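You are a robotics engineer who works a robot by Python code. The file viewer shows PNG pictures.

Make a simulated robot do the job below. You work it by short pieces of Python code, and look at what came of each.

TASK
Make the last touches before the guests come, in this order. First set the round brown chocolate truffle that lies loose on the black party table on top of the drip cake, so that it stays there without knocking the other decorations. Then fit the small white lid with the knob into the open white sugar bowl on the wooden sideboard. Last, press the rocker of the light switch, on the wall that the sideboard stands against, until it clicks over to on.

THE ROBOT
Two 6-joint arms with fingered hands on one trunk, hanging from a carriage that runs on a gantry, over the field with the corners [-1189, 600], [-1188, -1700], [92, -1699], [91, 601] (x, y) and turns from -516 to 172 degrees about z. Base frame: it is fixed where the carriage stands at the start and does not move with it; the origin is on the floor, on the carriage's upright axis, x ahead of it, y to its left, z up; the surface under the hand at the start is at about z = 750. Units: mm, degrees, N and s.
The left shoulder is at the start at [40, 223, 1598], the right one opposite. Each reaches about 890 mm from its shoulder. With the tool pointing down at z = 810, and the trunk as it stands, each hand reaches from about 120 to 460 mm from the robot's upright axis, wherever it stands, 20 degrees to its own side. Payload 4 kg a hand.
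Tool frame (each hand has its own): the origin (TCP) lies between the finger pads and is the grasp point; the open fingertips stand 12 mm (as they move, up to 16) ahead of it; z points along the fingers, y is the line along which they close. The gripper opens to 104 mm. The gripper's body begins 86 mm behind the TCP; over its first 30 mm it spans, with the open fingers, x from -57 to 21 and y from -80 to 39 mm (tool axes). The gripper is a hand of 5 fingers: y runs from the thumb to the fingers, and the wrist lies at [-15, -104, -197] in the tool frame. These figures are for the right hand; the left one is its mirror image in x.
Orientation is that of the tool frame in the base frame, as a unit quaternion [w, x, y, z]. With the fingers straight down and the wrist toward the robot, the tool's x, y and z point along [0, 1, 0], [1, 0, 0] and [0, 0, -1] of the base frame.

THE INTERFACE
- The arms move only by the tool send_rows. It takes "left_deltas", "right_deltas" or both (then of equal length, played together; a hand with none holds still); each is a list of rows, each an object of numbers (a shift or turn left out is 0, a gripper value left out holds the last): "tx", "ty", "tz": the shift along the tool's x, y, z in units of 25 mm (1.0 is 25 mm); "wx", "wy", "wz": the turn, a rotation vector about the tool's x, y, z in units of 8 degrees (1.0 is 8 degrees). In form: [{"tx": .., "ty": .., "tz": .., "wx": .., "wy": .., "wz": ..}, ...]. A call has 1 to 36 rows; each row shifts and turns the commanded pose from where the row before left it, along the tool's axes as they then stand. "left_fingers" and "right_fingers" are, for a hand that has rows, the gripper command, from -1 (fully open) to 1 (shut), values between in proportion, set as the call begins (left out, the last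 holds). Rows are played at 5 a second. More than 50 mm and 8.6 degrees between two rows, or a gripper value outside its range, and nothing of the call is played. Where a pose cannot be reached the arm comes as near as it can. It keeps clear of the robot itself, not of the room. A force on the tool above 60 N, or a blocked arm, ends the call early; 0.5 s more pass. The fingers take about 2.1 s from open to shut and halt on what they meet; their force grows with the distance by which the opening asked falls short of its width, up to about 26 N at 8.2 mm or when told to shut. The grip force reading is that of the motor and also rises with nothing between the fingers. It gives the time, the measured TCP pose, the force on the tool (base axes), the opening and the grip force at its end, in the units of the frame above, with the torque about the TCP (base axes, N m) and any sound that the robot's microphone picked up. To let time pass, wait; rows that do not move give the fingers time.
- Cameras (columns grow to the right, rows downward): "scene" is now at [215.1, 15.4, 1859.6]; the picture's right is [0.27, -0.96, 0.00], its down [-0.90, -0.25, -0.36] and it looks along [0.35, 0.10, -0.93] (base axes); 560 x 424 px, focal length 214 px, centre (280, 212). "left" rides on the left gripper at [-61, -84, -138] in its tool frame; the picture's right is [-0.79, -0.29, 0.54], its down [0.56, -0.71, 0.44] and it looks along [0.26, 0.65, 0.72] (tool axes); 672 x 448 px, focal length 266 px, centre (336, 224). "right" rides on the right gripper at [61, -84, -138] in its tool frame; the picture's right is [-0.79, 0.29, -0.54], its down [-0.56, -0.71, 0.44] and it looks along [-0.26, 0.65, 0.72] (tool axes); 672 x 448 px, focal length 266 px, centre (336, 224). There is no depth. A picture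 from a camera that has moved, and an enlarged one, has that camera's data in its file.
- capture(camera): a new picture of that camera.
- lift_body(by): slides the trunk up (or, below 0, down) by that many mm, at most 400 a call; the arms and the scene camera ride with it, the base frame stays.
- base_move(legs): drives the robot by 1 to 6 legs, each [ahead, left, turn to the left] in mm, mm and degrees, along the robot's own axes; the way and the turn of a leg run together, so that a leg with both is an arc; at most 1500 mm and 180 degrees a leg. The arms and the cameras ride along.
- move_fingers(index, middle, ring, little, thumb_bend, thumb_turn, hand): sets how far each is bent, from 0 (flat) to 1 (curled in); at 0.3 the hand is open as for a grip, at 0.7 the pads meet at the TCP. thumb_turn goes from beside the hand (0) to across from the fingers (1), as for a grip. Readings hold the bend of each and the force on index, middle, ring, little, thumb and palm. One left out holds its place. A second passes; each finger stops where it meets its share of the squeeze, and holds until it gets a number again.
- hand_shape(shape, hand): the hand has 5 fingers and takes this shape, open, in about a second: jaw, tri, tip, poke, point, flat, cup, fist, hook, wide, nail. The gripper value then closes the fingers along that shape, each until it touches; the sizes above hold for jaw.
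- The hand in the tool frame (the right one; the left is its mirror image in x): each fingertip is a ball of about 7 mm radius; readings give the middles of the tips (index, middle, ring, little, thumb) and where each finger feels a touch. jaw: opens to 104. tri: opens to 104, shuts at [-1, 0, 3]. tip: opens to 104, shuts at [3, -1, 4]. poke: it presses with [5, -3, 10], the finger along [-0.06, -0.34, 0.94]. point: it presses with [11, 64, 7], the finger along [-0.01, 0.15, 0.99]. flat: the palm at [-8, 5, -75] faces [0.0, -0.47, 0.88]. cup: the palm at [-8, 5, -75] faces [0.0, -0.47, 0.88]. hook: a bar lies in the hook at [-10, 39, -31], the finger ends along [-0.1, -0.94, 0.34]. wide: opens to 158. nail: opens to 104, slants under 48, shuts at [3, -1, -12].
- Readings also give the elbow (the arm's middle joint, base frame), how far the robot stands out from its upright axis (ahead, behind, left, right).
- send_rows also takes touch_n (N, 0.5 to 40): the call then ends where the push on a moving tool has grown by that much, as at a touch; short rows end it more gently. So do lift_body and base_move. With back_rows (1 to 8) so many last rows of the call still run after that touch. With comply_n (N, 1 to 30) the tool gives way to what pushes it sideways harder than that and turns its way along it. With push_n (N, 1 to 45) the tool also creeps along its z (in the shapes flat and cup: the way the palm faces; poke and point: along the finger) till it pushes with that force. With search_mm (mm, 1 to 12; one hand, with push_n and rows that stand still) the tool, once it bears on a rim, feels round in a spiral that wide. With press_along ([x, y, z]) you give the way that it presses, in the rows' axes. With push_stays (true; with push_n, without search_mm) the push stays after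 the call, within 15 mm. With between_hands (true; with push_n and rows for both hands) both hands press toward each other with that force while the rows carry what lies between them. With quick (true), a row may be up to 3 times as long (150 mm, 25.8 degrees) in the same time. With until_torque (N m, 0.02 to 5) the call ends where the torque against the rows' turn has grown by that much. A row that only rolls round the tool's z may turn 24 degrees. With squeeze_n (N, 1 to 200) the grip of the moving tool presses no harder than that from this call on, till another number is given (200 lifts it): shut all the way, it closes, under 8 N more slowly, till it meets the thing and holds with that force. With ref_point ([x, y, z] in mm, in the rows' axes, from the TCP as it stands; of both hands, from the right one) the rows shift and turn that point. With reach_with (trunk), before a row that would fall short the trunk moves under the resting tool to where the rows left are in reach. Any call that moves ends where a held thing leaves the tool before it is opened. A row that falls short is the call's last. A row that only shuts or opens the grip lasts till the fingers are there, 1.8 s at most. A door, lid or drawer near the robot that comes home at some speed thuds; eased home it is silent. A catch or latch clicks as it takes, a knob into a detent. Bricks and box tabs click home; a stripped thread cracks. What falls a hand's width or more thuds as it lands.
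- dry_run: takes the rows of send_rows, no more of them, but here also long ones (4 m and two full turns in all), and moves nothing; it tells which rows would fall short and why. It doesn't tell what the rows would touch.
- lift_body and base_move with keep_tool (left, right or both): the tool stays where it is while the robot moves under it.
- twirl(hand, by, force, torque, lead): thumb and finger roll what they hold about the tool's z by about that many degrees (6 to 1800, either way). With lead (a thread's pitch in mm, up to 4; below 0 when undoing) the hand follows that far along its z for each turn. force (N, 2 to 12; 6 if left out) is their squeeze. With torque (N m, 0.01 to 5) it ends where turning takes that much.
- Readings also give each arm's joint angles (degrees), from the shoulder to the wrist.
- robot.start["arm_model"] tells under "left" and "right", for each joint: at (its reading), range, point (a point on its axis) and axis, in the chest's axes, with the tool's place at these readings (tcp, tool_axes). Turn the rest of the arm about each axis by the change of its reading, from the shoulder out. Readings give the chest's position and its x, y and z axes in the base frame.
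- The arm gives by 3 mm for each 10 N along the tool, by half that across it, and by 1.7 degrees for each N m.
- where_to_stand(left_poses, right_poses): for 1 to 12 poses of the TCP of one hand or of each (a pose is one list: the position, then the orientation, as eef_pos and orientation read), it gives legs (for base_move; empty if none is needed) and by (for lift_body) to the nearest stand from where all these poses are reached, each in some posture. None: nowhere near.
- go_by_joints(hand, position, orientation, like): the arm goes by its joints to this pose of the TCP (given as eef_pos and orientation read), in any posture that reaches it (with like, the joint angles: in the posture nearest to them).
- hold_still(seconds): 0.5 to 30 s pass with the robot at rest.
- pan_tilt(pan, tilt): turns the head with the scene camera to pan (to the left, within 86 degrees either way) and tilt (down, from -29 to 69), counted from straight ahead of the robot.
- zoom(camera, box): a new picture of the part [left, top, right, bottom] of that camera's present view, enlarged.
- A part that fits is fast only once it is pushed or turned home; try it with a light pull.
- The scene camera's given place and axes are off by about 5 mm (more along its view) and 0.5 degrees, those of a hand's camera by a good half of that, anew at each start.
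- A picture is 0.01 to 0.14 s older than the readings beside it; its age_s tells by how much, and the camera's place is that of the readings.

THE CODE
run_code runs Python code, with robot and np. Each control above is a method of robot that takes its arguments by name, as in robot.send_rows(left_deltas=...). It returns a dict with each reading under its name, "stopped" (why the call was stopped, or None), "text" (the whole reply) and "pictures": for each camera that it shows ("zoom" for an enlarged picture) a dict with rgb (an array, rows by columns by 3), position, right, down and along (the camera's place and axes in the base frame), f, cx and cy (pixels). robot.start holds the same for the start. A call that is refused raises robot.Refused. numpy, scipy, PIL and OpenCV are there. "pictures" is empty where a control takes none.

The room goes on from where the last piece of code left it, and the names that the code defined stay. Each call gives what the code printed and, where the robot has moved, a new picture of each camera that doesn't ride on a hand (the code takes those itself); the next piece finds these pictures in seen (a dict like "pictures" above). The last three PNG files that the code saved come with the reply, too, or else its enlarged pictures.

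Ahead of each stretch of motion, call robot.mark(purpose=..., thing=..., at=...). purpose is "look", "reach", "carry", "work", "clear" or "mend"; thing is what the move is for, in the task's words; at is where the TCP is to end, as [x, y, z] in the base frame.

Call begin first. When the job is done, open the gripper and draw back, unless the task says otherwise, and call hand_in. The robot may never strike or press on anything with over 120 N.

Request:
begin()

```text
The code runs in /workdir/runs/start0.
clock: 0.0
left_eef_pos: [595.8, 177.9, 1084.9]
left_orientation: [0.0, 0.707, 0.707, 0.0]
left_ft_force: [0.9, -0.2, 0.3]
left_ft_torque: [0.01, 0.0, 0.02]
left_width: 103.7
left_gripper_force: 0.1
left_shape: jaw
left_bend: [0.3, 0.3, 0.3, 0.3, 0.3, 0.98]
left_finger forces: [0.0, 0.1, 0.0, 0.0, 0.0, 0.1]
left_fingertips: [[-11.2, 57.9, 2.5], [9.5, 58.6, 4.1], [30.7, 58.9, 0.7], [54.6, 55.4, -17.5], [0.6, -58.8, 1.7]]
left_joint angles: [19.2, -11.6, 0.0, 74.0, -13.3, -56.6, 3.8]
left_elbow: [181.1, 152.0, 1291.4]
right_eef_pos: [371.7, -599.9, 1124.5]
right_orientation: [0.0, 0.707, 0.707, -0.001]
right_ft_force: [0.1, 0.2, -0.3]
right_ft_torque: [-0.01, 0.01, -0.03]
right_width: 103.7
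right_gripper_force: 0.1
right_shape: jaw
right_bend: [0.3, 0.3, 0.3, 0.3, 0.3, 0.98]
right_finger forces: [0.1, 0.0, 0.0, 0.0, 0.0, 0.1]
right_fingertips: [[11.4, 57.9, 3.4], [-9.5, 59.7, 3.5], [-30.7, 59.5, 0.0], [-54.9, 54.4, -17.7], [0.4, -59.2, 1.7]]
right_joint angles: [-35.6, 72.2, 0.0, 95.0, 58.5, -19.5, 14.4]
right_elbow: [2.0, -549.0, 1491.6]
trunk travel left (down, up): [-771.0, 29.0]
robot x, y, heading: [1.1, -0.3, -0.0]
stands out: [673.0, 94.0, 289.0, 662.0]
chest position: [0.4, -0.4, 1597.6]
chest axes: [[1.0, 0.0, 0.0], [0.0, 1.0, 0.0], [0.0, 0.0, 1.0]]
head pan, tilt: [15.6, 68.8]
at 0 s; pictures: scene
```

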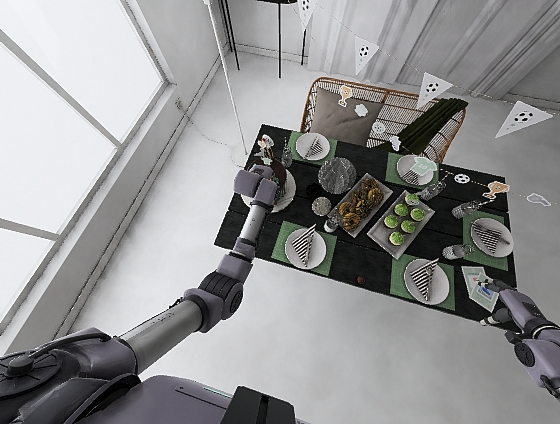

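```python
import numpy as np, json
from PIL import Image
print({k:v for k,v in robot.start.items() if k not in('pictures','text')})
def save(p,name,scale=1):
    im=Image.fromarray(np.asarray(p['rgb']).astype('uint8'))
    if scale!=1: im=im.resize((int(im.width*scale),int(im.height*scale)),Image.LANCZOS)
    im.save(name)
def info(p): return {k:(np.round(v,4).tolist() if k!='rgb' else v.shape) for k,v in p.items() if not isinstance(v,str)}
s=robot.capture(camera='scene')['pictures']['scene']
l=robot.capture(camera='left')['pictures']['left']
r=robot.capture(camera='right')['pictures']['right']
print(info(s),info(l),info(r))
z=robot.zoom(camera='scene',box=[200,110,530,350])['pictures']['zoom']
print(info(z))
save(z,'z.png');save(l,'l.png',1.5);save(r,'r.png',1.5)
```

```text
{'stopped': None, 'clock': 0.0, 'left_eef_pos': [595.8, 177.9, 1084.9], 'left_orientation': [0.0, 0.707, 0.707, 0.0], 'left_ft_force': [0.9, -0.2, 0.3], 'left_ft_torque': [0.01, 0.0, 0.02], 'left_width': 103.7, 'left_gripper_force': 0.1, 'left_shape': 'jaw', 'left_bend': [0.3, 0.3, 0.3, 0.3, 0.3, 0.98], 'left_finger forces': [0.0, 0.1, 0.0, 0.0, 0.0, 0.1], 'left_fingertips': [[-11.2, 57.9, 2.5], [9.5, 58.6, 4.1], [30.7, 58.9, 0.7], [54.6, 55.4, -17.5], [0.6, -58.8, 1.7]], 'left_joint angles': [19.2, -11.6, 0.0, 74.0, -13.3, -56.6, 3.8], 'left_elbow': [181.1, 152.0, 1291.4], 'right_eef_pos': [371.7, -599.9, 1124.5], 'right_orientation': [0.0, 0.707, 0.707, -0.001], 'right_ft_force': [0.1, 0.2, -0.3], 'right_ft_torque': [-0.01, 0.01, -0.03], 'right_width': 103.7, 'right_gripper_force': 0.1, 'right_shape': 'jaw', 'right_bend': [0.3, 0.3, 0.3, 0.3, 0.3, 0.98], 'right_finger forces': [0.1, 0.0, 0.0, 0.0, 0.0, 0.1], 'right_fingertips': [[11.4, 57.9, 3.4], [-9.5, 59.7, 3.5], [-30.7, 59.5, 0.0], [-54.9, 54.4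, -17.7], [0.4, -59.2, 1.7]], 'right_joint angles': [-35.6, 72.2, 0.0, 95.0, 58.5, -19.5, 14.4], 'right_elbow': [2.0, -549.0, 1491.6], 'trunk travel left (down, up)': [-771.0, 29.0], 'robot x, y, heading': [1.1, -0.3, -0.0], 'stands out': [673.0, 94.0, 289.0, 662.0], 'chest position': [0.4, -0.4, 1597.6], 'chest axes': [[1.0, 0.0, 0.0], [0.0, 1.0, 0.0], [0.0, 0.0, 1.0]], 'head pan, tilt': [15.6, 68.8], 'arm_model': {'left': {'at': [19.23, -11.61, 0.0, 74.05, -13.27, -56.65, 3.81], 'range': [[-66.0, 170.0], [-23.0, 147.0], [0.0, 0.0], [2.0, 144.0], [-164.0, 164.0], [-115.0, 115.0], [-172.0, 172.0]], 'point': [[40.0, 152.4, 0.0], [40.0, 223.0, 0.0], [73.3, 202.2, -95.5], [179.6, 153.7, -308.3], [279.6, 142.4, -331.8], [492.2, 193.2, -316.2], [525.3, 193.2, -360.1]], 'axis': [[0.0, -1.0, 0.0], [0.9442, 0.0, 0.3293], [0.0, 0.0, 0.0], [-0.0663, -0.9795, 0.19], [-0.9965, 0.0553, -0.0624], [-0.0529, -0.9978, -0.0399], [-0.6018, 0.0, 0.7987]], 'slides': [False, False, False, False, False, False, False], 'tcp': [596.7, 178.2, -513.4], 'tool_axes': [[-0.0002, 1.0, -0.0001], [1.0, 0.0002, 0.0], [0.0, -0.0001, -1.0]]}, 'right': {'at': [-35.64, 72.19, 0.0, 94.99, 58.55, -19.45, 14.37], 'range': [[-66.0, 170.0], [-23.0, 147.0], [0.0, 0.0], [2.0, 144.0], [-164.0, 164.0], [-115.0, 115.0], [-172.0, 172.0]], 'point': [[40.0, -152.3, 0.0], [40.0, -223.0, 0.0], [21.6, -321.3, -25.6], [3.3, -550.6, -103.2], [81.6, -571.2, -167.4], [267.3, -614.4, -275.5], [300.4, -614.4, -319.4]], 'axis': [[0.0, -1.0, 0.0], [-0.8127, 0.0, 0.5827], [0.0, 0.0, 0.0], [0.5548, -0.3058, 0.7738], [0.8251, 0.0828, -0.5588], [0.1983, -0.9687, 0.1493], [0.6019, 0.0002, -0.7986]], 'slides': [False, False, False, False, False, False, False], 'tcp': [371.8, -599.3, -472.7], 'tool_axes': [[-0.0001, 1.0, 0.0001], [1.0, 0.0001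, 0.0], [0.0, 0.0001, -1.0]]}}}
{'position': [215.1, 15.4, 1859.6], 'right': [0.269, -0.9631, 0.0], 'down': [-0.8977, -0.2507, -0.3624], 'along': [0.349, 0.0975, -0.932], 'f': 213.8, 'cx': 280.0, 'cy': 212.0, 'age_s': 0.026, 'rgb': (424, 560, 3)} {'position': [510.8, 117.2, 1220.4], 'right': [-0.2886, -0.7889, -0.5427], 'down': [-0.7062, 0.5581, -0.4357], 'along': [0.6465, 0.2575, -0.7181], 'f': 266.4, 'cx': 336.0, 'cy': 224.0, 'age_s': 0.034, 'rgb': (448, 672, 3)} {'position': [287.3, -537.8, 1261.7], 'right': [0.2896, -0.7888, 0.5421], 'down': [-0.7051, -0.5588, -0.4365], 'along': [0.6473, -0.2558, -0.7181], 'f': 266.4, 'cx': 336.0, 'cy': 224.0, 'age_s': 0.025, 'rgb': (448, 672, 3)}
{'position': [215.1, 15.4, 1859.6], 'right': [0.269, -0.9631, 0.0], 'down': [-0.8977, -0.2507, -0.3624], 'along': [0.349, 0.0975, -0.932], 'f': 362.8, 'cx': 135.8, 'cy': 181.5, 'age_s': 0.026, 'rgb': (424, 560, 3)}
at 0 s; pictures: z.png, l.png, r.png
```

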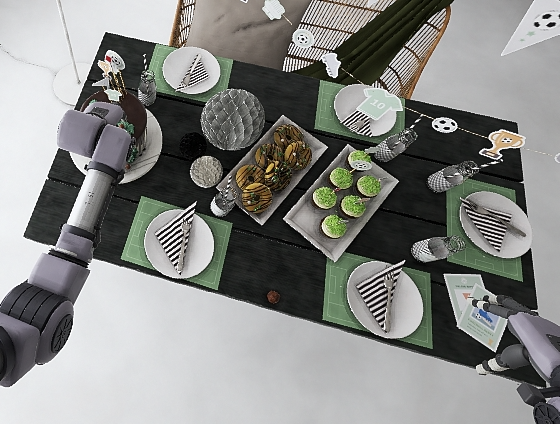

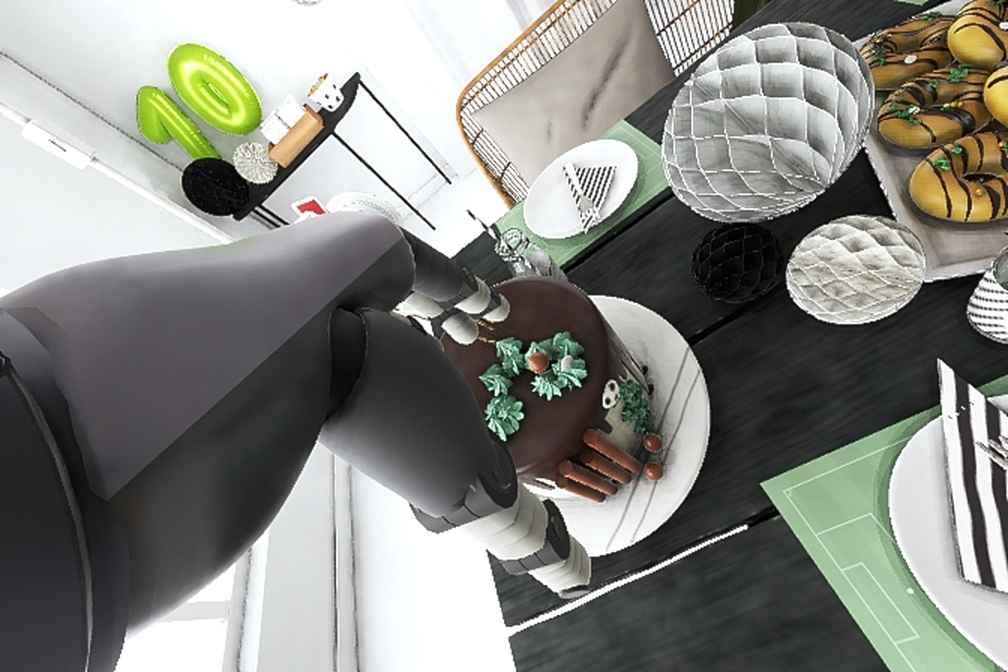

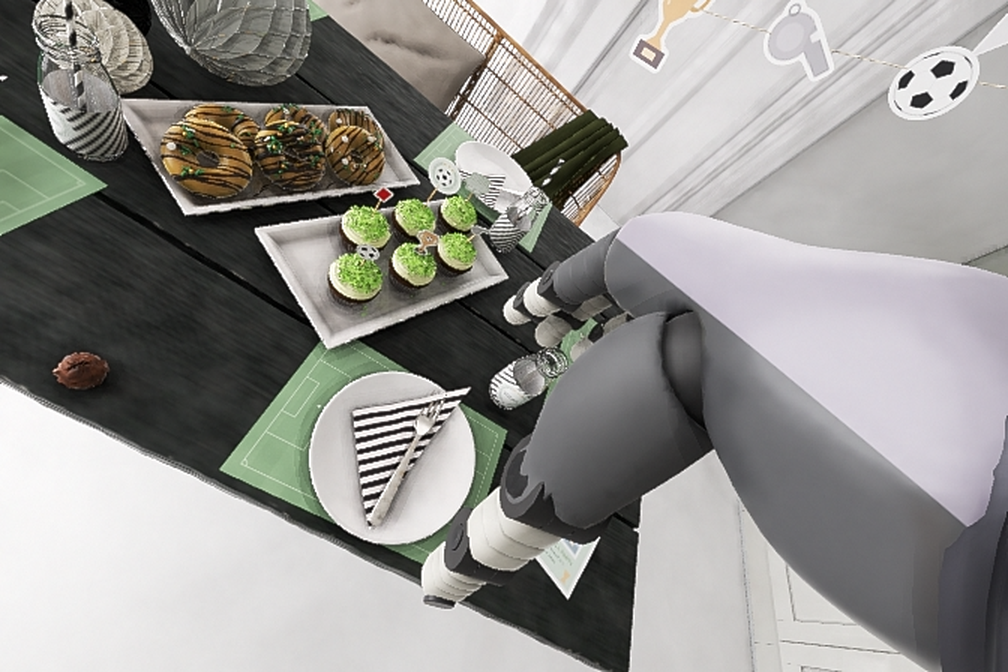

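```python
def ray(p,u,v):
    d=np.array(p['along'])+np.array(p['right'])*(u-p['cx'])/p['f']+np.array(p['down'])*(v-p['cy'])/p['f']
    return np.array(p['position'],float),d/np.linalg.norm(d)
def onz(p,u,v,z):
    o,d=ray(p,u,v); return o+d*(z-o[2])/d[2]
def proj(p,X):
    q=np.array(X,float)-np.array(p['position'])
    w=q@np.array(p['along'])
    return np.array([p['cx']+p['f']*(q@np.array(p['right']))/w,p['cy']+p['f']*(q@np.array(p['down']))/w])
def tri(*obs):
    A=np.zeros((3,3));b=np.zeros(3);R=[]
    for p,u,v in obs:
        o,d=ray(p,u,v);M=np.eye(3)-np.outer(d,d);A+=M;b+=M@o;R.append((o,M))
    X=np.linalg.solve(A,b)
    return np.round(X,1),[round(float(np.linalg.norm(M@(X-o))),1) for o,M in R]
def zm(cam,box,name=None,scale=1):
    z=robot.zoom(camera=cam,box=[float(b) for b in box])['pictures']['zoom']
    if name: save(z,name,scale)
    return z
zs1=zm('scene',[330,260,390,305],'a.png',1.5)
zr1=zm('right',[10,215,106,279],'b.png',1.5)
zs2=zm('scene',[215,120,325,220],'c.png',1.5)
print(info(zs1),info(zr1),info(zs2))
```

```text
{'position': [215.1, 15.4, 1859.6], 'right': [0.269, -0.9631, 0.0], 'down': [-0.8977, -0.2507, -0.3624], 'along': [0.349, 0.0975, -0.932], 'f': 1995.4, 'cx': -466.7, 'cy': -446.0, 'age_s': 0.026, 'rgb': (424, 560, 3)} {'position': [287.3, -537.8, 1261.7], 'right': [0.2896, -0.7888, 0.5421], 'down': [-0.7051, -0.5588, -0.4365], 'along': [0.6473, -0.2558, -0.7181], 'f': 1865.0, 'cx': 2282.0, 'cy': 63.0, 'age_s': 0.025, 'rgb': (448, 672, 3)} {'position': [215.1, 15.4, 1859.6], 'right': [0.269, -0.9631, 0.0], 'down': [-0.8977, -0.2507, -0.3624], 'along': [0.349, 0.0975, -0.932], 'f': 906.5, 'cx': 322.4, 'cy': 390.1, 'age_s': 0.026, 'rgb': (424, 560, 3)}
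at 0 s; pictures: a.png, b.png, c.png
```

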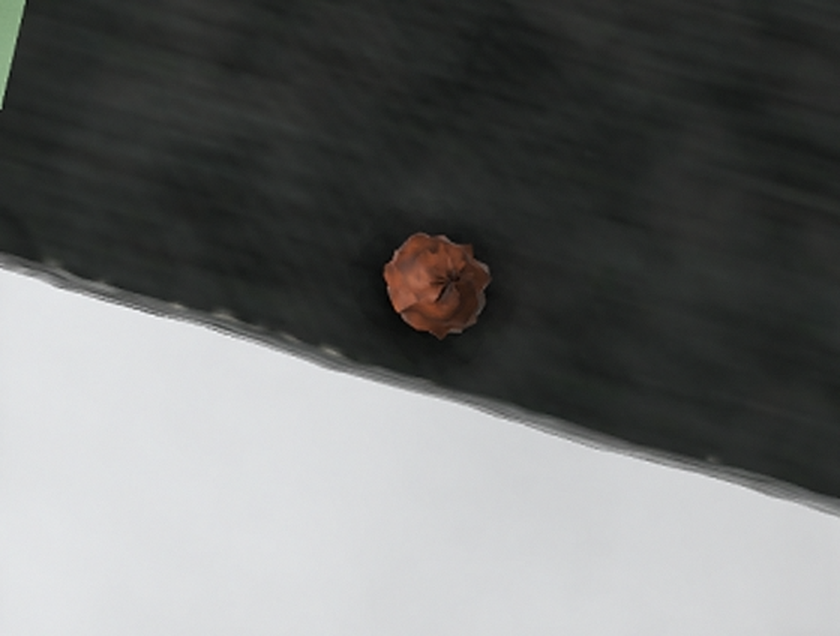

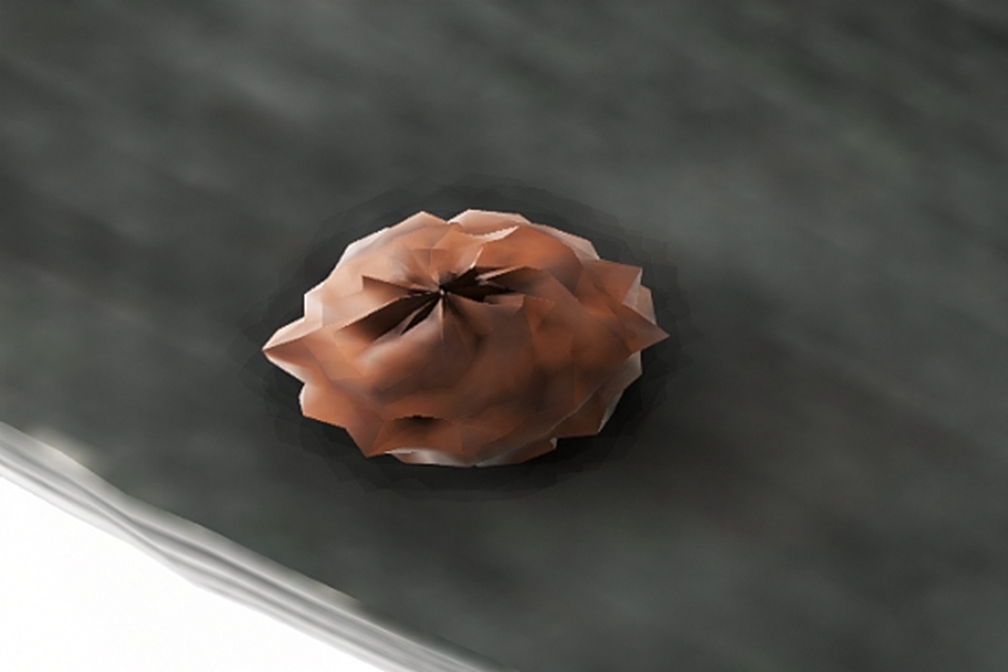

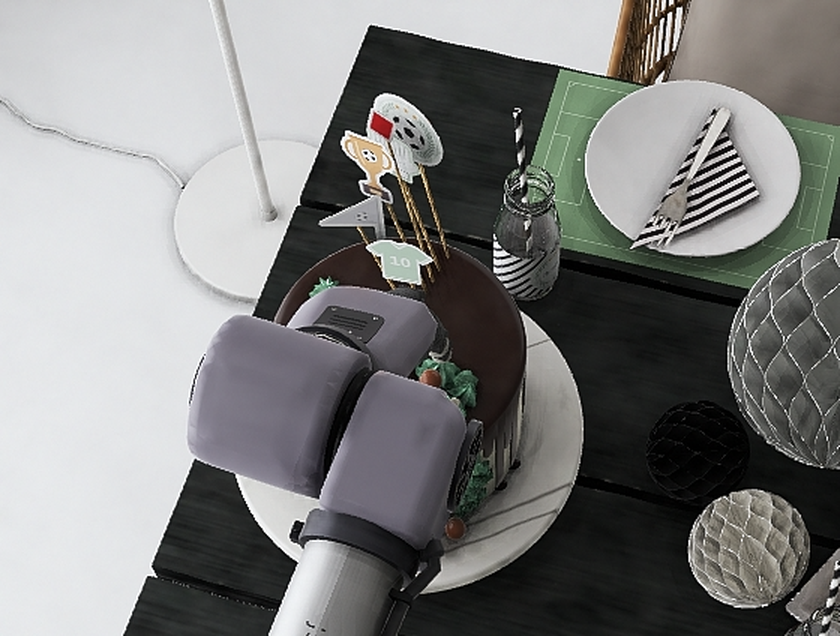

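```python
print(tri((zs1,437/1.5,284/1.5),(zr1,468/1.5,338/1.5)))
print('pole',tri((zs1,450/1.5,279/1.5),(zr1,443/1.5,292/1.5)))
zl1=zm('left',[270,140,490,380],'a.png',2)
zl2=zm('left',[160,100,400,260],'b.png',1.5)
print(info(zl1))
```

```text
(array([ 387.8, -344.8,  776.7]), [1.7, 1.7])
pole (array([ 388.3, -344.2,  790.6]), [1.6, 1.6])
{'position': [510.8, 117.2, 1220.4], 'right': [-0.2886, -0.7889, -0.5427], 'down': [-0.7062, 0.5581, -0.4357], 'along': [0.6465, 0.2575, -0.7181], 'f': 497.3, 'cx': 253.9, 'cy': 156.8, 'age_s': 0.034, 'rgb': (448, 672, 3)}
at 0 s; pictures: a.png, b.png
```

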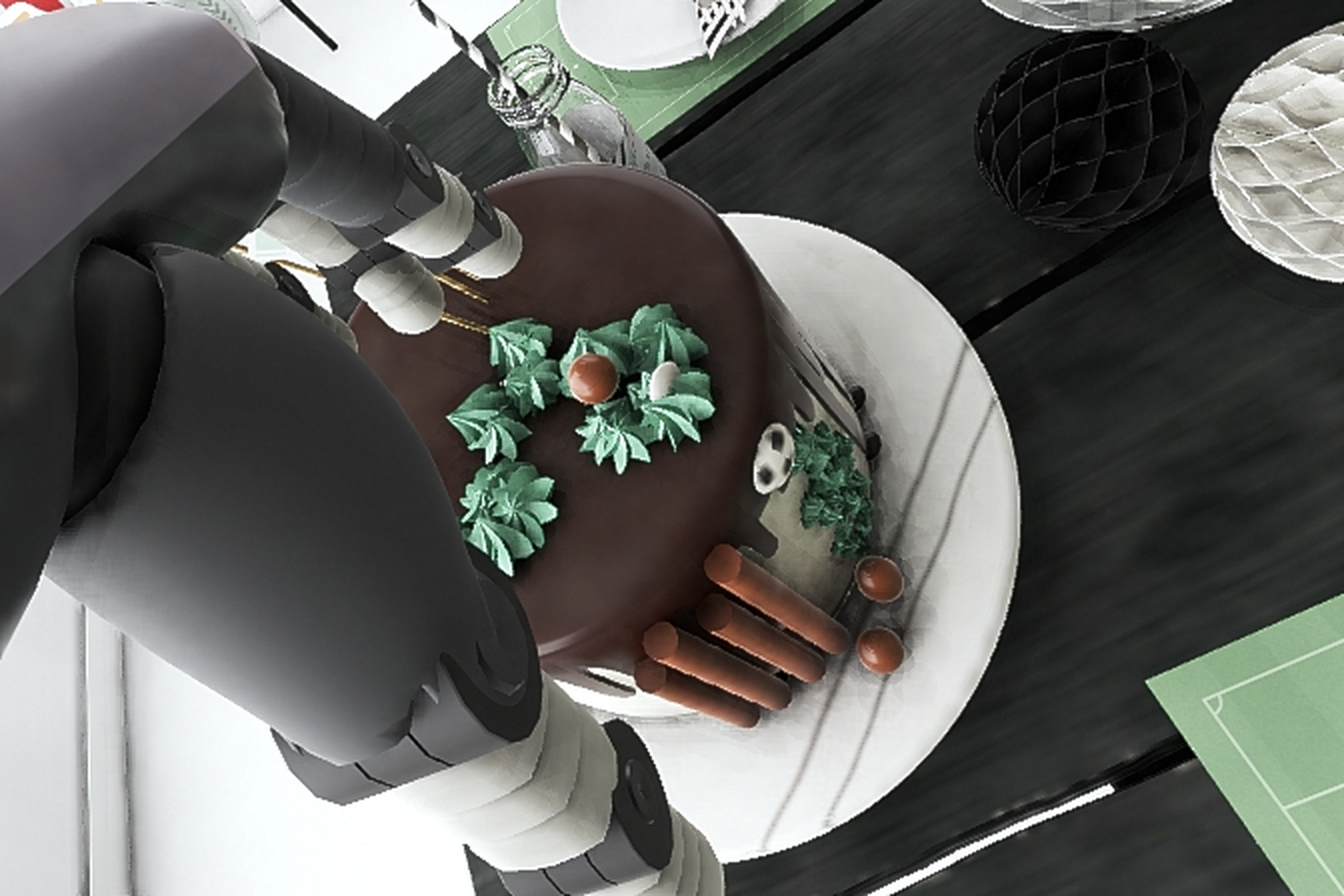

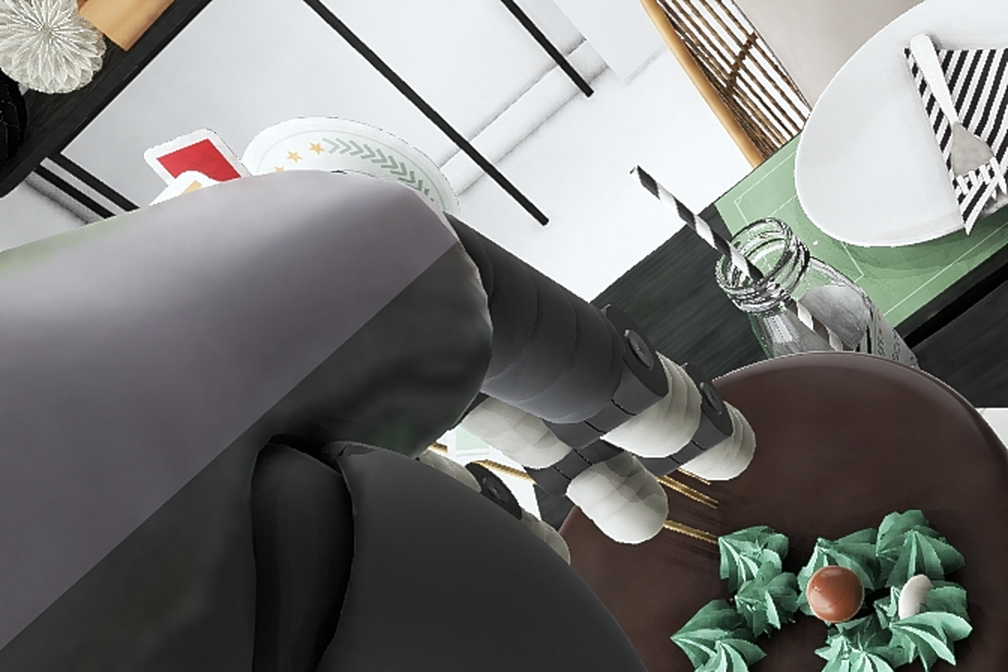

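```python
print('ball',tri((zs2,430/1.5,378/1.5),(zl1,593/2,378/2)))
print('ball2',tri((zs2,455/1.5,528/1.5),(zl1,879/2,578/2)),tri((zs2,455/1.5,528/1.5),(zl1,880/2,650/2)))
print('mat corner',tri((z,141,197),(zl1,1146/2,680/2)))
print('straw top',tri((zs2,518/1.5,108/1.5),(zl2,636/1.5,168/1.5)))
print('red card',tri((zs2,381/1.5,124/1.5),(zl2,200/1.5,160/1.5)))
print('stick',tri((zs2,447/1.5,258/1.5),(zl2,718/1.5,505/1.5)))
# rim
rimS=[(275,322),(300,275),(350,248),(447,246),(495,275),(524,330),(522,385),(500,418)]
rimL=[(500,185),(600,163),(680,185),(740,245),(765,320),(755,430),(700,540),(620,615),(545,650),(355,305)]
from scipy.optimize import least_squares
def res(x):
    R=[]
    for u,v in rimS:
        P=onz(zs2,u/1.5,v/1.5,x[2]);R.append(np.hypot(P[0]-x[0],P[1]-x[1])-x[3])
    for u,v in rimL:
        P=onz(zl1,u/2,v/2,x[2]);R.append(np.hypot(P[0]-x[0],P[1]-x[1])-x[3])
    return R
o=least_squares(res,[700,180,900,100]);print(o.x,np.round(o.fun,1))
zs3=zm('scene',[245,130,300,185],'a.png',2)
```

```text
ball (array([711.5, 196.4, 943.9]), [0.4, 0.4])
ball2 (array([642.3, 159.1, 832. ]), [0.1, 0.1]) (array([ 571.1,  141.4, 1004.1]), [6.3, 6.3])
mat corner (array([590.1, 101.2, 732.3]), [1.3, 1.3])
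straw top (array([979.1, 198.4, 943. ]), [0.5, 0.5])
red card (array([ 782.9,  242.2, 1135.2]), [1.9, 1.9])
stick (array([882.6, 250.3, 835.8]), [14.7, 14.7])
[733.99697812 229.99295059 938.86331129 100.69195397] [-1.3  2.3 -0.8 -0.1 -0.  -0.8  1.8  0.6 -2.1 -1.1 -0.5  0.3  0.7  0.6
  0.3 -0.7 -1.7  2.4]
at 0 s; pictures: a.png
```

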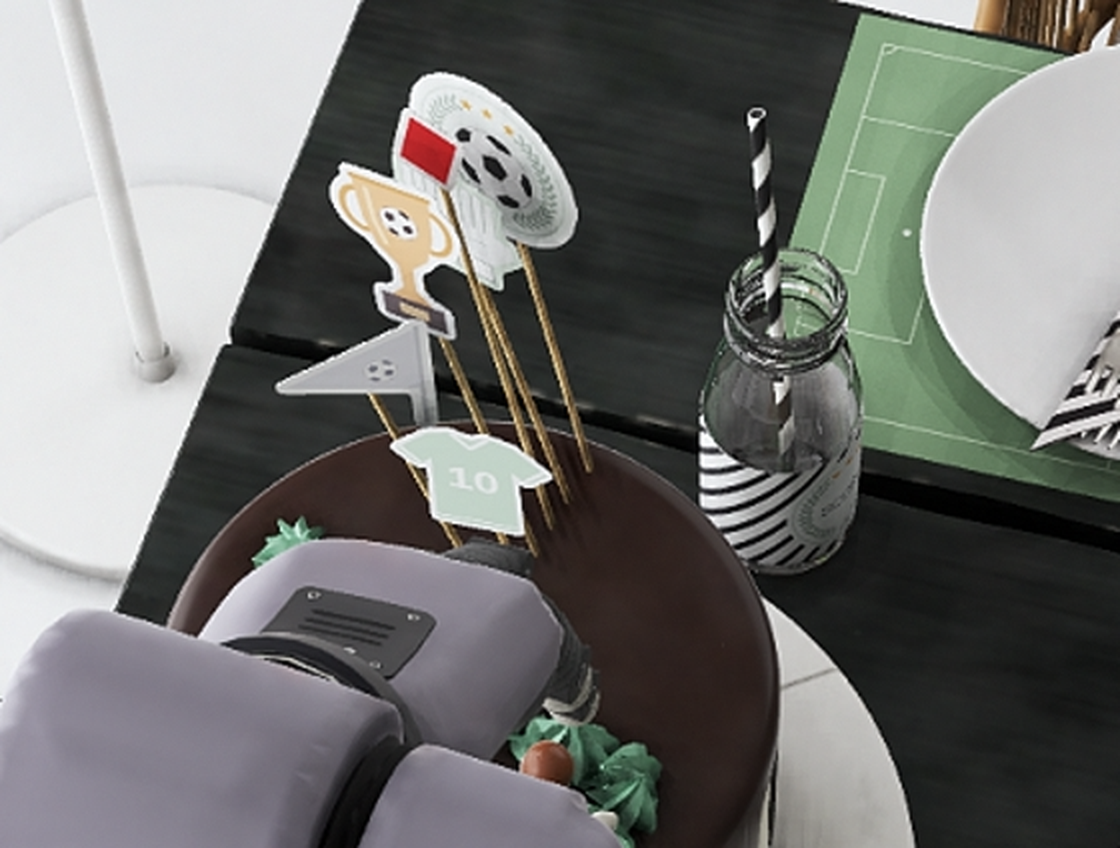

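```python
import cv2
def rect(p,cx,cy,z,half,name=None,res=800,grid=20):
    # top view: up = +x, left = +y
    a=np.linspace(half,-half,res)
    Y,X=np.meshgrid(cy+a,cx+a)
    Q=np.stack([X,Y,np.full_like(X,z)],-1)-np.array(p['position'])
    w=Q@np.array(p['along'])
    u=p['cx']+p['f']*(Q@np.array(p['right']))/w; v=p['cy']+p['f']*(Q@np.array(p['down']))/w
    im=cv2.remap(np.ascontiguousarray(p['rgb']).astype('uint8'),(u-0.5).astype('float32'),(v-0.5).astype('float32'),cv2.INTER_CUBIC)
    if grid:
        for g in np.arange(np.ceil((cx-half)/grid)*grid,cx+half,grid):
            r=int((cx+half-g)/(2*half)*(res-1)); cv2.line(im,(0,r),(12,r),(255,0,0),1); cv2.putText(im,str(int(g)),(14,r+4),0,0.4,(255,0,0),1)
            for h in np.arange(np.ceil((cy-half)/grid)*grid,cy+half,grid):
                c=int((cy+half-h)/(2*half)*(res-1)); cv2.circle(im,(c,r),1,(255,255,0),-1)
        for h in np.arange(np.ceil((cy-half)/grid)*grid,cy+half,grid):
            c=int((cy+half-h)/(2*half)*(res-1)); cv2.line(im,(c,0),(c,12),(255,0,0),1); cv2.putText(im,str(int(h)),(c-14,24),0,0.4,(255,0,0),1)
    if name: Image.fromarray(im).save(name)
    return im
rect(zl1,734,230,935,140,'a.png');rect(zs2,734,230,935,140,'b.png')
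for uv in [(60,335),(120,235),(200,100),(225,52),(242,152)]: print(uv,onz(s,*uv,0).round())
for uv in [(215,244),(262,124),(505,177),(520,335)]: print('table',uv,onz(s,*uv,750).round())
save(s,'c.png',2)
```

```text
(60, 335) [-509. 1555.    0.]
(120, 235) [ 313. 1531.    0.]
(200, 100) [2016. 1492.   -0.]
(225, 52) [2893. 1515.    0.]
(242, 152) [1454.  775.    0.]
table (215, 244) [365. 412. 750.]
table (262, 124) [1201.  415.  750.]
table (505, 177) [ 1206. -1097.   750.]
table (520, 335) [  346. -1082.   750.]
at 0 s; pictures: a.png, b.png, c.png
```

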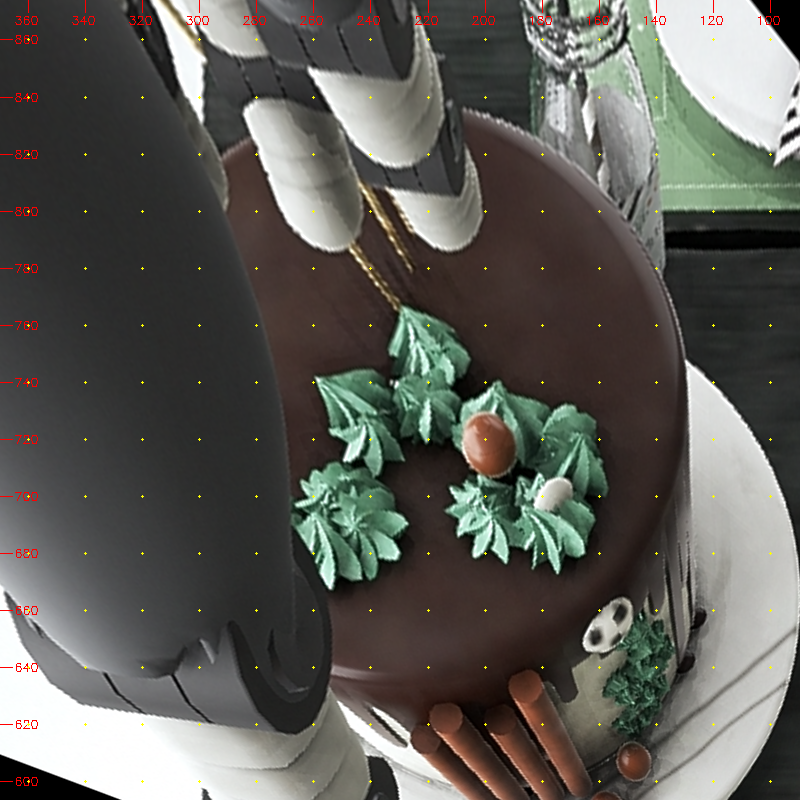

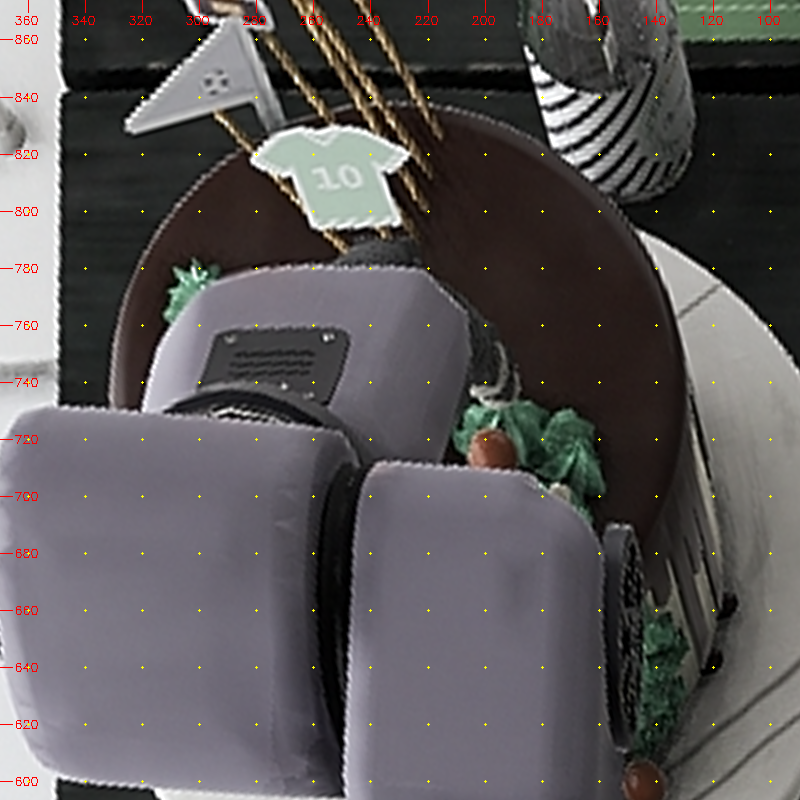

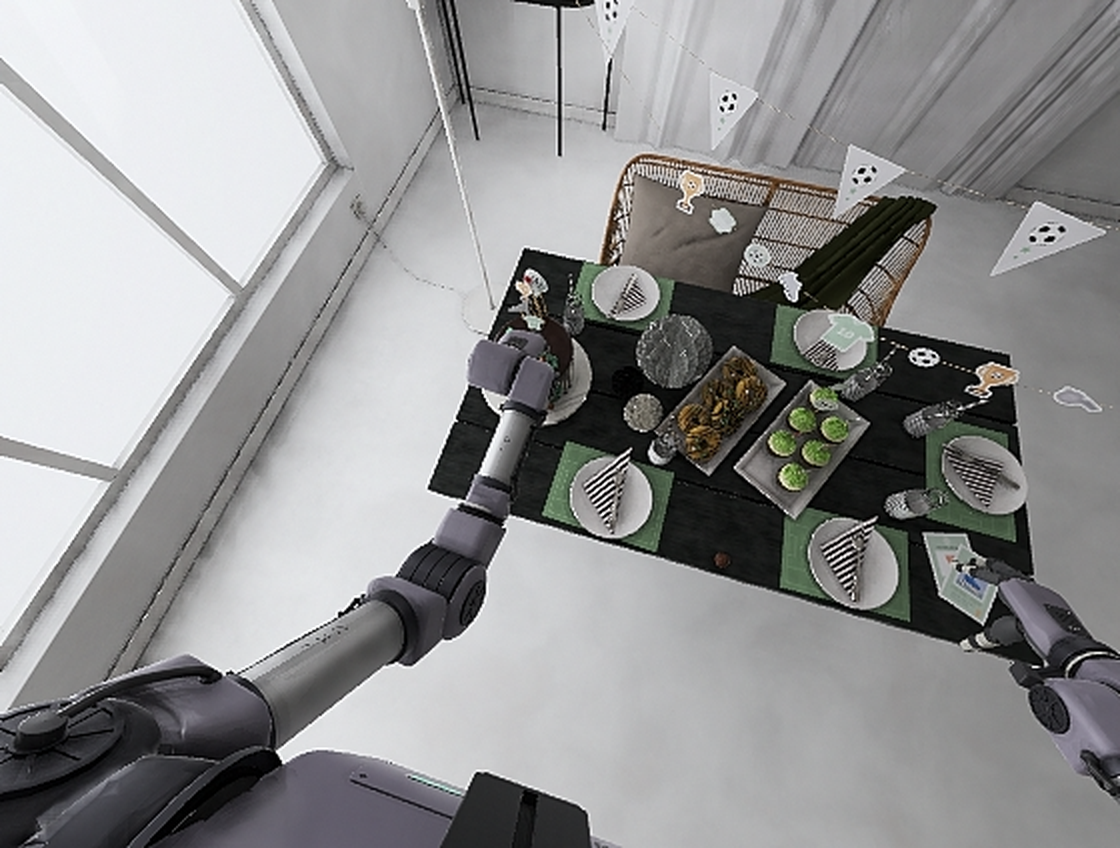

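```python
from scipy.spatial.transform import Rotation as Rot, Slerp
print('trophy',tri((s,995/2,379/2),(r,668/1.5,22/1.5)))
print('whistle',tri((s,1078/2,398/2),(r,800/1.5,40/1.5)))
print('mat corner R',tri((z,322,320),(r,220/1.5,468/1.5)))
print('mat corner L',tri((z,232,224),(r,107/1.5,186/1.5)))
print('tray corner',tri((z,335,261),(r,329/1.5,347/1.5)))
def q2R(q): return Rot.from_quat([q[1],q[2],q[3],q[0]])
def R2q(R):
    q=R.as_quat(); return [float(q[3]),float(q[0]),float(q[1]),float(q[2])]
R0=Rot.from_matrix(np.array([[0,1,0],[1,0,0],[0,0,-1]]).T)
def rz(a): return Rot.from_euler('z',a,degrees=True)
def rx(a): return Rot.from_euler('x',a,degrees=True)
def ry(a): return Rot.from_euler('y',a,degrees=True)
ST=dict(robot.start)
def upd(o,show=True,hands=('left','right')):
    global ST
    ST.update({k:v for k,v in o.items() if k not in('pictures',)})
    if show:
        print('t',o.get('clock'),'stopped',o.get('stopped'),'base',o.get('robot x, y, heading'),'chest',o.get('chest position'))
        for h in hands:
            print(' ',h,o[h+'_eef_pos'],o[h+'_orientation'],'F',o[h+'_ft_force'],'w',o[h+'_width'],'ff',o[h+'_finger forces'],'j',o[h+'_joint angles'])
        for k in o:
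            if 'sound' in k or 'heard' in k: print(k,o[k])
    return o
def pose(h): return np.array(ST[h+'_eef_pos'],float),q2R(ST[h+'_orientation'])
def rows_from(poses):
    rows=[]
    for (p0,Ra),(p1,Rb) in zip(poses[:-1],poses[1:]):
        t=Ra.inv().apply(p1-p0)/25; w=np.degrees((Ra.inv()*Rb).as_rotvec())/8
        rows.append(dict(zip(['tx','ty','tz','wx','wy','wz'],[float(x) for x in np.r_[t,w]])))
    return rows
from scipy.interpolate import PchipInterpolator, CubicSpline
def plan(way,n=None,step=35,ang=6.5,ease=True):
    # way: list of (p,R); smooth path through them
    P=np.array([w[0] for w in way],float); Rs=Rot.concatenate([w[1] for w in way])
    d=[max(np.linalg.norm(P[i+1]-P[i])/step,np.degrees((Rs[i].inv()*Rs[i+1]).magnitude())/ang,1e-3) for i in range(len(way)-1)]
    S=np.r_[0,np.cumsum(d)]
    if n is None: n=int(np.ceil(S[-1]*(1.2 if ease else 1)))+(1 if ease else 0)
    f=PchipInterpolator(S,P) if len(way)>2 else (lambda x: P[0]+np.outer(x/S[-1],P[1]-P[0]))
    u=np.linspace(0,1,n+1)
    if ease:
        a=0.18; tt=np.linspace(0,1,501); v=np.minimum(1,np.minimum(tt,1-tt)/a+0.15); c=np.r_[0,np.cumsum((v[1:]+v[:-1])/2)]; u=np.interp(u,tt,c/c[-1])
    x=np.clip(u*S[-1],0,S[-1]); PP=f(x); RR=Slerp(S,Rs)(x)
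    return [(PP[i],RR[i]) for i in range(n+1)]
def P7(p,R): return [float(x) for x in p]+R2q(R)
Rg=rx(25)*R0
print(Rg.as_matrix().round(2))
o=robot.where_to_stand(right_poses=[P7([388,-345,770],Rg),P7([388,-345,900],Rg)]);print(o['text'])
o=robot.where_to_stand(right_poses=[P7([768,178,955],Rg),P7([768,150,1030],Rg)]);print(o['text'])
o=robot.dry_run(right_deltas=rows_from(plan([pose('right'),(np.array([388,-380,850]),Rg),(np.array([388,-345,770]),Rg)])));print(o['text'])
```

```text
trophy (array([ 727. , -590.1, 1216.2]), [7.7, 7.7])
whistle (array([ 689.2, -665. , 1266.5]), [4.4, 4.4])
mat corner R (array([ 366.8, -489.6,  763.2]), [3.8, 3.8])
mat corner L (array([ 573.6, -197.1,  757. ]), [1.8, 1.8])
tray corner (array([ 533.9, -501.2,  785.2]), [0.1, 0.1])
[[ 0.    1.    0.  ]
 [ 0.91  0.    0.42]
 [ 0.42  0.   -0.91]]
legs: []
by: -300.0
legs: [[88.5, 74.9, 0.0], [0.0, 0.0, 15.0]]
by: -400.0
right hand would fall short: row 13, 14, 15, 16, 17 (row 13: the arm is stretched; short by 7.0 mm and 1.0 degrees; the last pose is in reach with the trunk moved by -150.0 mm; with reach_with the robot looks for a place from which the rows are in reach)
right fingertips at the last pose, as now bent (base frame): [[447.0, -333.0, 773.0], [448.0, -351.0, 763.0], [448.0, -372.0, 758.0], [444.0, -401.0, 764.0], [330.0, -343.0, 769.0]]
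at 0 s; pictures: scene
```

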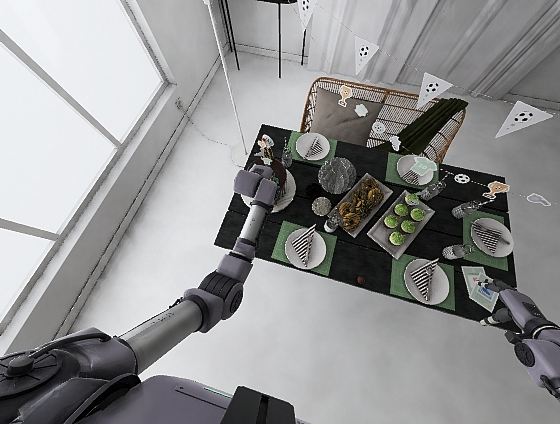

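```python
AM=robot.start['arm_model']
def fk(h,q,chain=False):
    m=AM[h]; R=np.eye(3); t=np.zeros(3); pts=[]
    for i in range(7):
        ax=np.array(m['axis'][i]); p=np.array(m['point'][i]); pts.append(R@p+t)
        if np.linalg.norm(ax)<0.5: continue
        Ri=Rot.from_rotvec(ax/np.linalg.norm(ax)*np.radians(q[i]-m['at'][i])).as_matrix()
        t=R@(p-Ri@p)+t; R=R@Ri
    P=R@np.array(m['tcp'])+t; Rt=Rot.from_matrix(R@np.array(m['tool_axes']).T)
    return (P,Rt,pts) if chain else (P,Rt)
IDX=[0,1,3,4,5,6]
def ik(h,p,R,chest,head,q0):
    Rb=rz(head); pl=Rb.inv().apply(np.array(p,float)-np.array(chest,float)); Rl=Rb.inv()*R
    rg=np.array(AM[h]['range'])[IDX]
    def full(x):
        q=np.zeros(7); q[IDX]=x; return q
    def f(x):
        P,Rt=fk(h,full(x)); return np.r_[P-pl,200*(Rt*Rl.inv()).as_rotvec()]
    x0=np.clip(np.array(q0,float)[IDX],rg[:,0]+.1,rg[:,1]-.1)
    o=least_squares(f,x0,bounds=(rg[:,0],rg[:,1]))
    q=full(o.x); _,_,pts=fk(h,q,True)
    return q,np.linalg.norm(o.fun),[Rb.apply(x)+np.array(chest) for x in pts]
def show_ik(h,p,R,chest,head,q0=None):
    q,e,pts=ik(h,p,R,chest,head,ST[h+'_joint angles'] if q0 is None else q0)
    print(h,np.round(p),'chest',chest,head,'q',q.round(0),'err %.1f'%e,'elbow',pts[3].round(),'wrist',pts[5].round())
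    return q
print(fk('right',ST['right_joint angles'])[0])
for tilt in (0,20,30):
  for cz in (1450,1400,1350):
    q=show_ik('right',[388,-345,770],rx(tilt)*R0,[0,0,cz],0)
print()
for yaw in (0,20,45):
  for ch,hd in (([85,400,1400],0),([85,500,1400],0),([85,300,1400],20),([85,200,1400],30),([85,300,1450],20)):
    show_ik('right',[768,178,955],rz(yaw)*rx(20)*R0,ch,hd,q)
for uv in [(690,190),(722,220),(757,255),(791,285),(850,332),(923,356),(995,379)]:
    o,d=ray(s,uv[0]/2,uv[1]/2); print([(o+d*(x-o[0])/d[0]).round() for x in (700,800)])
```

```text
[ 372.07182374 -599.35549603 -472.44485564]
right [ 388 -345  770] chest [0, 0, 1450] 0 q [-10.  10.   0.  78.  13. -32.  -4.] err 0.0 elbow [  11. -282. 1111.] wrist [ 284. -360.  967.]
right [ 388 -345  770] chest [0, 0, 1400] 0 q [-14.  12.   0.  91.  11. -40.   0.] err 0.0 elbow [ -11. -292. 1065.] wrist [ 284. -360.  967.]
right [ 388 -345  770] chest [0, 0, 1350] 0 q [-16.  14.   0. 102.  11. -48.   4.] err 0.0 elbow [ -25. -305. 1021.] wrist [ 284. -360.  967.]
right [ 388 -345  770] chest [0, 0, 1450] 0 q [ -7.  20.   0.  74.  56. -36. -21.] err 0.0 elbow [  28. -339. 1125.] wrist [ 284. -427.  950.]
right [ 388 -345  770] chest [0, 0, 1400] 0 q [-13.  22.   0.  88.  49. -40.  -9.] err 0.0 elbow [   0. -354. 1083.] wrist [ 284. -427.  950.]
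right [ 388 -345  770] chest [0, 0, 1350] 0 q [-16.  26.   0.  99.  45. -43.   1.] err 0.0 elbow [ -18. -375. 1045.] wrist [ 284. -427.  950.]
right [ 388 -345  770] chest [0, 0, 1450] 0 q [ -4.  24.   0.  66.  77. -40. -33.] err 0.0 elbow [  50. -361. 1133.] wrist [ 284. -457.  933.]
right [ 388 -345  770] chest [0, 0, 1400] 0 q [-10.  27.   0.  82.  70. -41. -18.] err 0.0 elbow [  15. -378. 1092.] wrist [ 284. -457.  933.]
right [ 388 -345  770] chest [0, 0, 1350] 0 q [-15.  31.   0.  94.  65. -42.  -6.] err 0.0 elbow [  -8. -400. 1057.] wrist [ 284. -457.  933.]

right [768 178 955] chest [85, 400, 1400] 0 q [ 36.   2.   0.  62.  21. -61.   2.] err 0.0 elbow [ 352.  163. 1140.] wrist [ 664.   96. 1135.]
right [768 178 955] chest [85, 500, 1400] 0 q [ 40.  13.   0.  55.  34. -61.  -6.] err 0.0 elbow [ 362.  199. 1161.] wrist [ 664.   96. 1135.]
right [768 178 955] chest [85, 300, 1400] 20 q [ 17.  15.   0.  87.  19. -63.  25.] err 0.0 elbow [ 350.   62. 1092.] wrist [ 663.   96. 1135.]
right [768 178 955] chest [85, 200, 1400] 30 q [ 13.  15.   0.  92.  10. -63.  38.] err 0.0 elbow [ 365.    2. 1082.] wrist [ 663.   96. 1135.]
right [768 178 955] chest [85, 300, 1450] 20 q [ 17.  14.   0.  79.  19. -55.  22.] err 0.0 elbow [ 346.   70. 1139.] wrist [ 663.   96. 1135.]
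right [768 178 955] chest [85, 400, 1400] 0 q [ 45.   6.   0.  48.  37. -67. -23.] err 0.0 elbow [ 390.  142. 1182.] wrist [ 698.   66. 1135.]
right [768 178 955] chest [85, 500, 1400] 0 q [ 60.  15.   0.  19.  47. -62. -41.] err 0.4 elbow [ 428.  188. 1260.] wrist [ 697.   66. 1135.]
right [768 178 955] chest [85, 300, 1400] 20 q [ 22.  20.   0.  81.  39. -67.   2.] err 0.0 elbow [ 379.   42. 1112.] wrist [ 698.   66. 1135.]
right [768 178 955] chest [85, 200, 1400] 30 q [ 15.  21.   0.  89.  32. -64.  15.] err 0.0 elbow [ 393.  -23. 1099.] wrist [ 698.   66. 1135.]
right [768 178 955] chest [85, 300, 1450] 20 q [ 22.  19.   0.  72.  40. -60.  -4.] err 0.0 elbow [ 379.   53. 1159.] wrist [ 698.   66. 1135.]
right [768 178 955] chest [85, 400, 1400] 0 q [ 62.   7.   0.  18.  45. -70. -55.] err 19.4 elbow [ 440.  136. 1265.] wrist [ 725.   54. 1142.]
right [768 178 955] chest [85, 500, 1400] 0 q [ 61.  15.   0.  19.  48. -72. -61.] err 36.3 elbow [ 431.  189. 1267.] wrist [ 704.   67. 1149.]
right [768 178 955] chest [85, 300, 1400] 20 q [ 33.  22.   0.  65.  54. -77. -29.] err 0.0 elbow [ 431.   49. 1150.] wrist [ 752.   46. 1135.]
right [768 178 955] chest [85, 200, 1400] 30 q [ 24.  25.   0.  77.  53. -73. -15.] err 0.0 elbow [ 438.  -22. 1128.] wrist [ 752.   46. 1135.]
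right [768 178 955] chest [85, 300, 1450] 20 q [ 35.  21.   0.  53.  55. -71. -37.] err 0.0 elbow [ 438.   63. 1205.] wrist [ 752.   46. 1135.]
[array([ 700.,  -15., 1474.]), array([ 800.,  -21., 1394.])]
[array([ 700.,  -66., 1441.]), array([ 800.,  -83., 1355.])]
[array([ 700., -129., 1398.]), array([ 800., -159., 1302.])]
[array([ 700., -195., 1357.]), array([ 800., -239., 1254.])]
[array([ 700., -320., 1288.]), array([ 800., -390., 1170.])]
[array([ 700., -443., 1271.]), array([ 800., -537., 1149.])]
[array([ 700., -563., 1255.]), array([ 800., -683., 1131.])]
at 0 s; pictures: none, as the robot has not moved
```

```python
Rg=rx(20)*R0
zg=Rg.apply([0,0,1])
T0=np.array([388,-345,772.])
robot.mark(purpose='reach',thing='chocolate truffle',at=T0.tolist())
o=upd(robot.hand_shape(shape='tri',hand='right'),False)
pre=T0-85*zg+np.array([0,0,170])
wr=plan([pose('right'),(pre,Rg)],n=11)
wl=plan([pose('left'),(np.array([330,300,1200.]),R0)],n=11)
show_ik('left',[330,300,1200],R0,[0,0,1598],0)
d=robot.dry_run(left_deltas=rows_from(wl),right_deltas=rows_from(wr));print(d['text'])
if 'short' not in d['text'] or 'no row' in d['text']:
    o=upd(robot.send_rows(left_deltas=rows_from(wl),right_deltas=rows_from(wr),right_fingers=-0.25))
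    print(o['right_fingertips'],o['right_bend'])
    l2=robot.capture(camera='left')['pictures']['left']; r2=robot.capture(camera='right')['pictures']['right']
    zs4=zm('scene',[225,125,315,215],'a.png',2)
    save(l2,'b.png',1.5);save(r2,'c.png',1.5)
```

```text
left [ 330  300 1200] chest [0, 0, 1598] 0 q [-24.  15.   0. 142.   7. -79.  12.] err 0.0 elbow [ -70.  310. 1283.] wrist [ 226.  315. 1397.]
left hand would fall short: row 1, 2, 3, 4, 5, 6, 7, 8, 9, 10, 11 (row 1: the arm would meet the robot's body; short by 9.0 mm and 0.0 degrees; another posture of the arm reaches the last pose; with reach_with the robot looks for a place from which the rows are in reach)
left fingertips at the last pose, as now bent (base frame): [[389.0, 290.0, 1196.0], [390.0, 311.0, 1195.0], [390.0, 332.0, 1199.0], [386.0, 356.0, 1217.0], [272.0, 301.0, 1197.0]]
right fingertips at the last pose, as now bent (base frame): [[446.0, -362.0, 1024.0], [447.0, -381.0, 1016.0], [380.0, -415.0, 1061.0], [377.0, -431.0, 1060.0], [329.0, -372.0, 1021.0]]
at 1 s; pictures: scene
```

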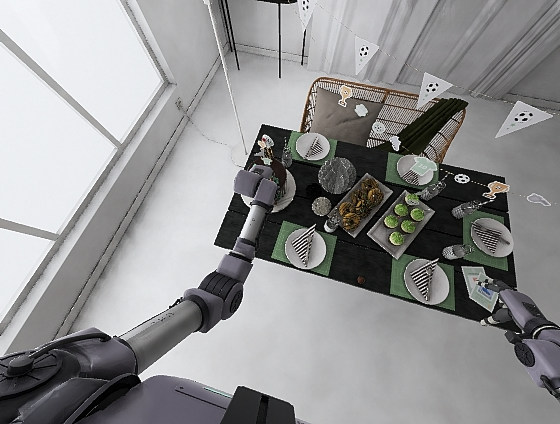

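```python
for tgt,mid in (([380,400,1160],None),([380,400,1160],[560,260,1110]),([350,430,1150],[560,270,1100]),([380,360,1150],[560,260,1100])):
    way=[pose('left')]+([(np.array(mid,float),R0)] if mid else [])+[(np.array(tgt,float),R0)]
    wl=plan(way,n=11); show_ik('left',tgt,R0,[0,0,1598],0)
    d=robot.dry_run(left_deltas=rows_from(wl),right_deltas=rows_from(wr));print(d['text'][:300])
print({k:v for k,v in d.items() if k!='text'})
```

```text
left [ 380  400 1160] chest [0, 0, 1598] 0 q [-26.  44.   0. 124.  23. -57.  28.] err 0.0 elbow [ -40.  463. 1362.] wrist [ 276.  415. 1357.]
every row is in reach
left fingertips at the last pose, as now bent (base frame): [[439.0, 389.0, 1157.0], [440.0, 410.0, 1156.0], [440.0, 431.0, 1160.0], [436.0, 455.0, 1178.0], [322.0, 400.0, 1158.0]]
right fingertips at the last pose, as now bent (base frame): [[446.0, -362.0, 1024.0], [447.0, -3
left [ 380  400 1160] chest [0, 0, 1598] 0 q [-26.  44.   0. 124.  23. -57.  28.] err 0.0 elbow [ -40.  463. 1362.] wrist [ 276.  415. 1357.]
every row is in reach
left fingertips at the last pose, as now bent (base frame): [[439.0, 389.0, 1157.0], [440.0, 410.0, 1156.0], [440.0, 431.0, 1160.0], [436.0, 455.0, 1178.0], [322.0, 400.0, 1158.0]]
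right fingertips at the last pose, as now bent (base frame): [[446.0, -362.0, 1024.0], [447.0, -3
left [ 350  430 1150] chest [0, 0, 1598] 0 q [-40.  60.   0. 122.  18. -40.  45.] err 0.0 elbow [ -48.  520. 1445.] wrist [ 246.  445. 1347.]
every row is in reach
left fingertips at the last pose, as now bent (base frame): [[409.0, 419.0, 1146.0], [410.0, 440.0, 1145.0], [410.0, 461.0, 1149.0], [406.0, 485.0, 1167.0], [292.0, 430.0, 1147.0]]
right fingertips at the last pose, as now bent (base frame): [[446.0, -362.0, 1024.0], [447.0, -3
left [ 380  360 1150] chest [0, 0, 1598] 0 q [-21.  29.   0. 125.  17. -65.  18.] err 0.0 elbow [ -40.  391. 1307.] wrist [ 276.  375. 1347.]
every row is in reach
left fingertips at the last pose, as now bent (base frame): [[439.0, 349.0, 1146.0], [440.0, 370.0, 1145.0], [440.0, 391.0, 1149.0], [436.0, 415.0, 1167.0], [322.0, 360.0, 1147.0]]
right fingertips at the last pose, as now bent (base frame): [[446.0, -362.0, 1024.0], [447.0, -3
{'stopped': None, 'every row is in reach': '', 'left fingertips at the last pose, as now bent (base frame)': [[439.0, 349.0, 1146.0], [440.0, 370.0, 1145.0], [440.0, 391.0, 1149.0], [436.0, 415.0, 1167.0], [322.0, 360.0, 1147.0]], 'right fingertips at the last pose, as now bent (base frame)': [[446.0, -362.0, 1024.0], [447.0, -381.0, 1016.0], [380.0, -415.0, 1061.0], [377.0, -431.0, 1060.0], [329.0, -372.0, 1021.0]], 'pictures': {}}
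at 1 s; pictures: scene
```

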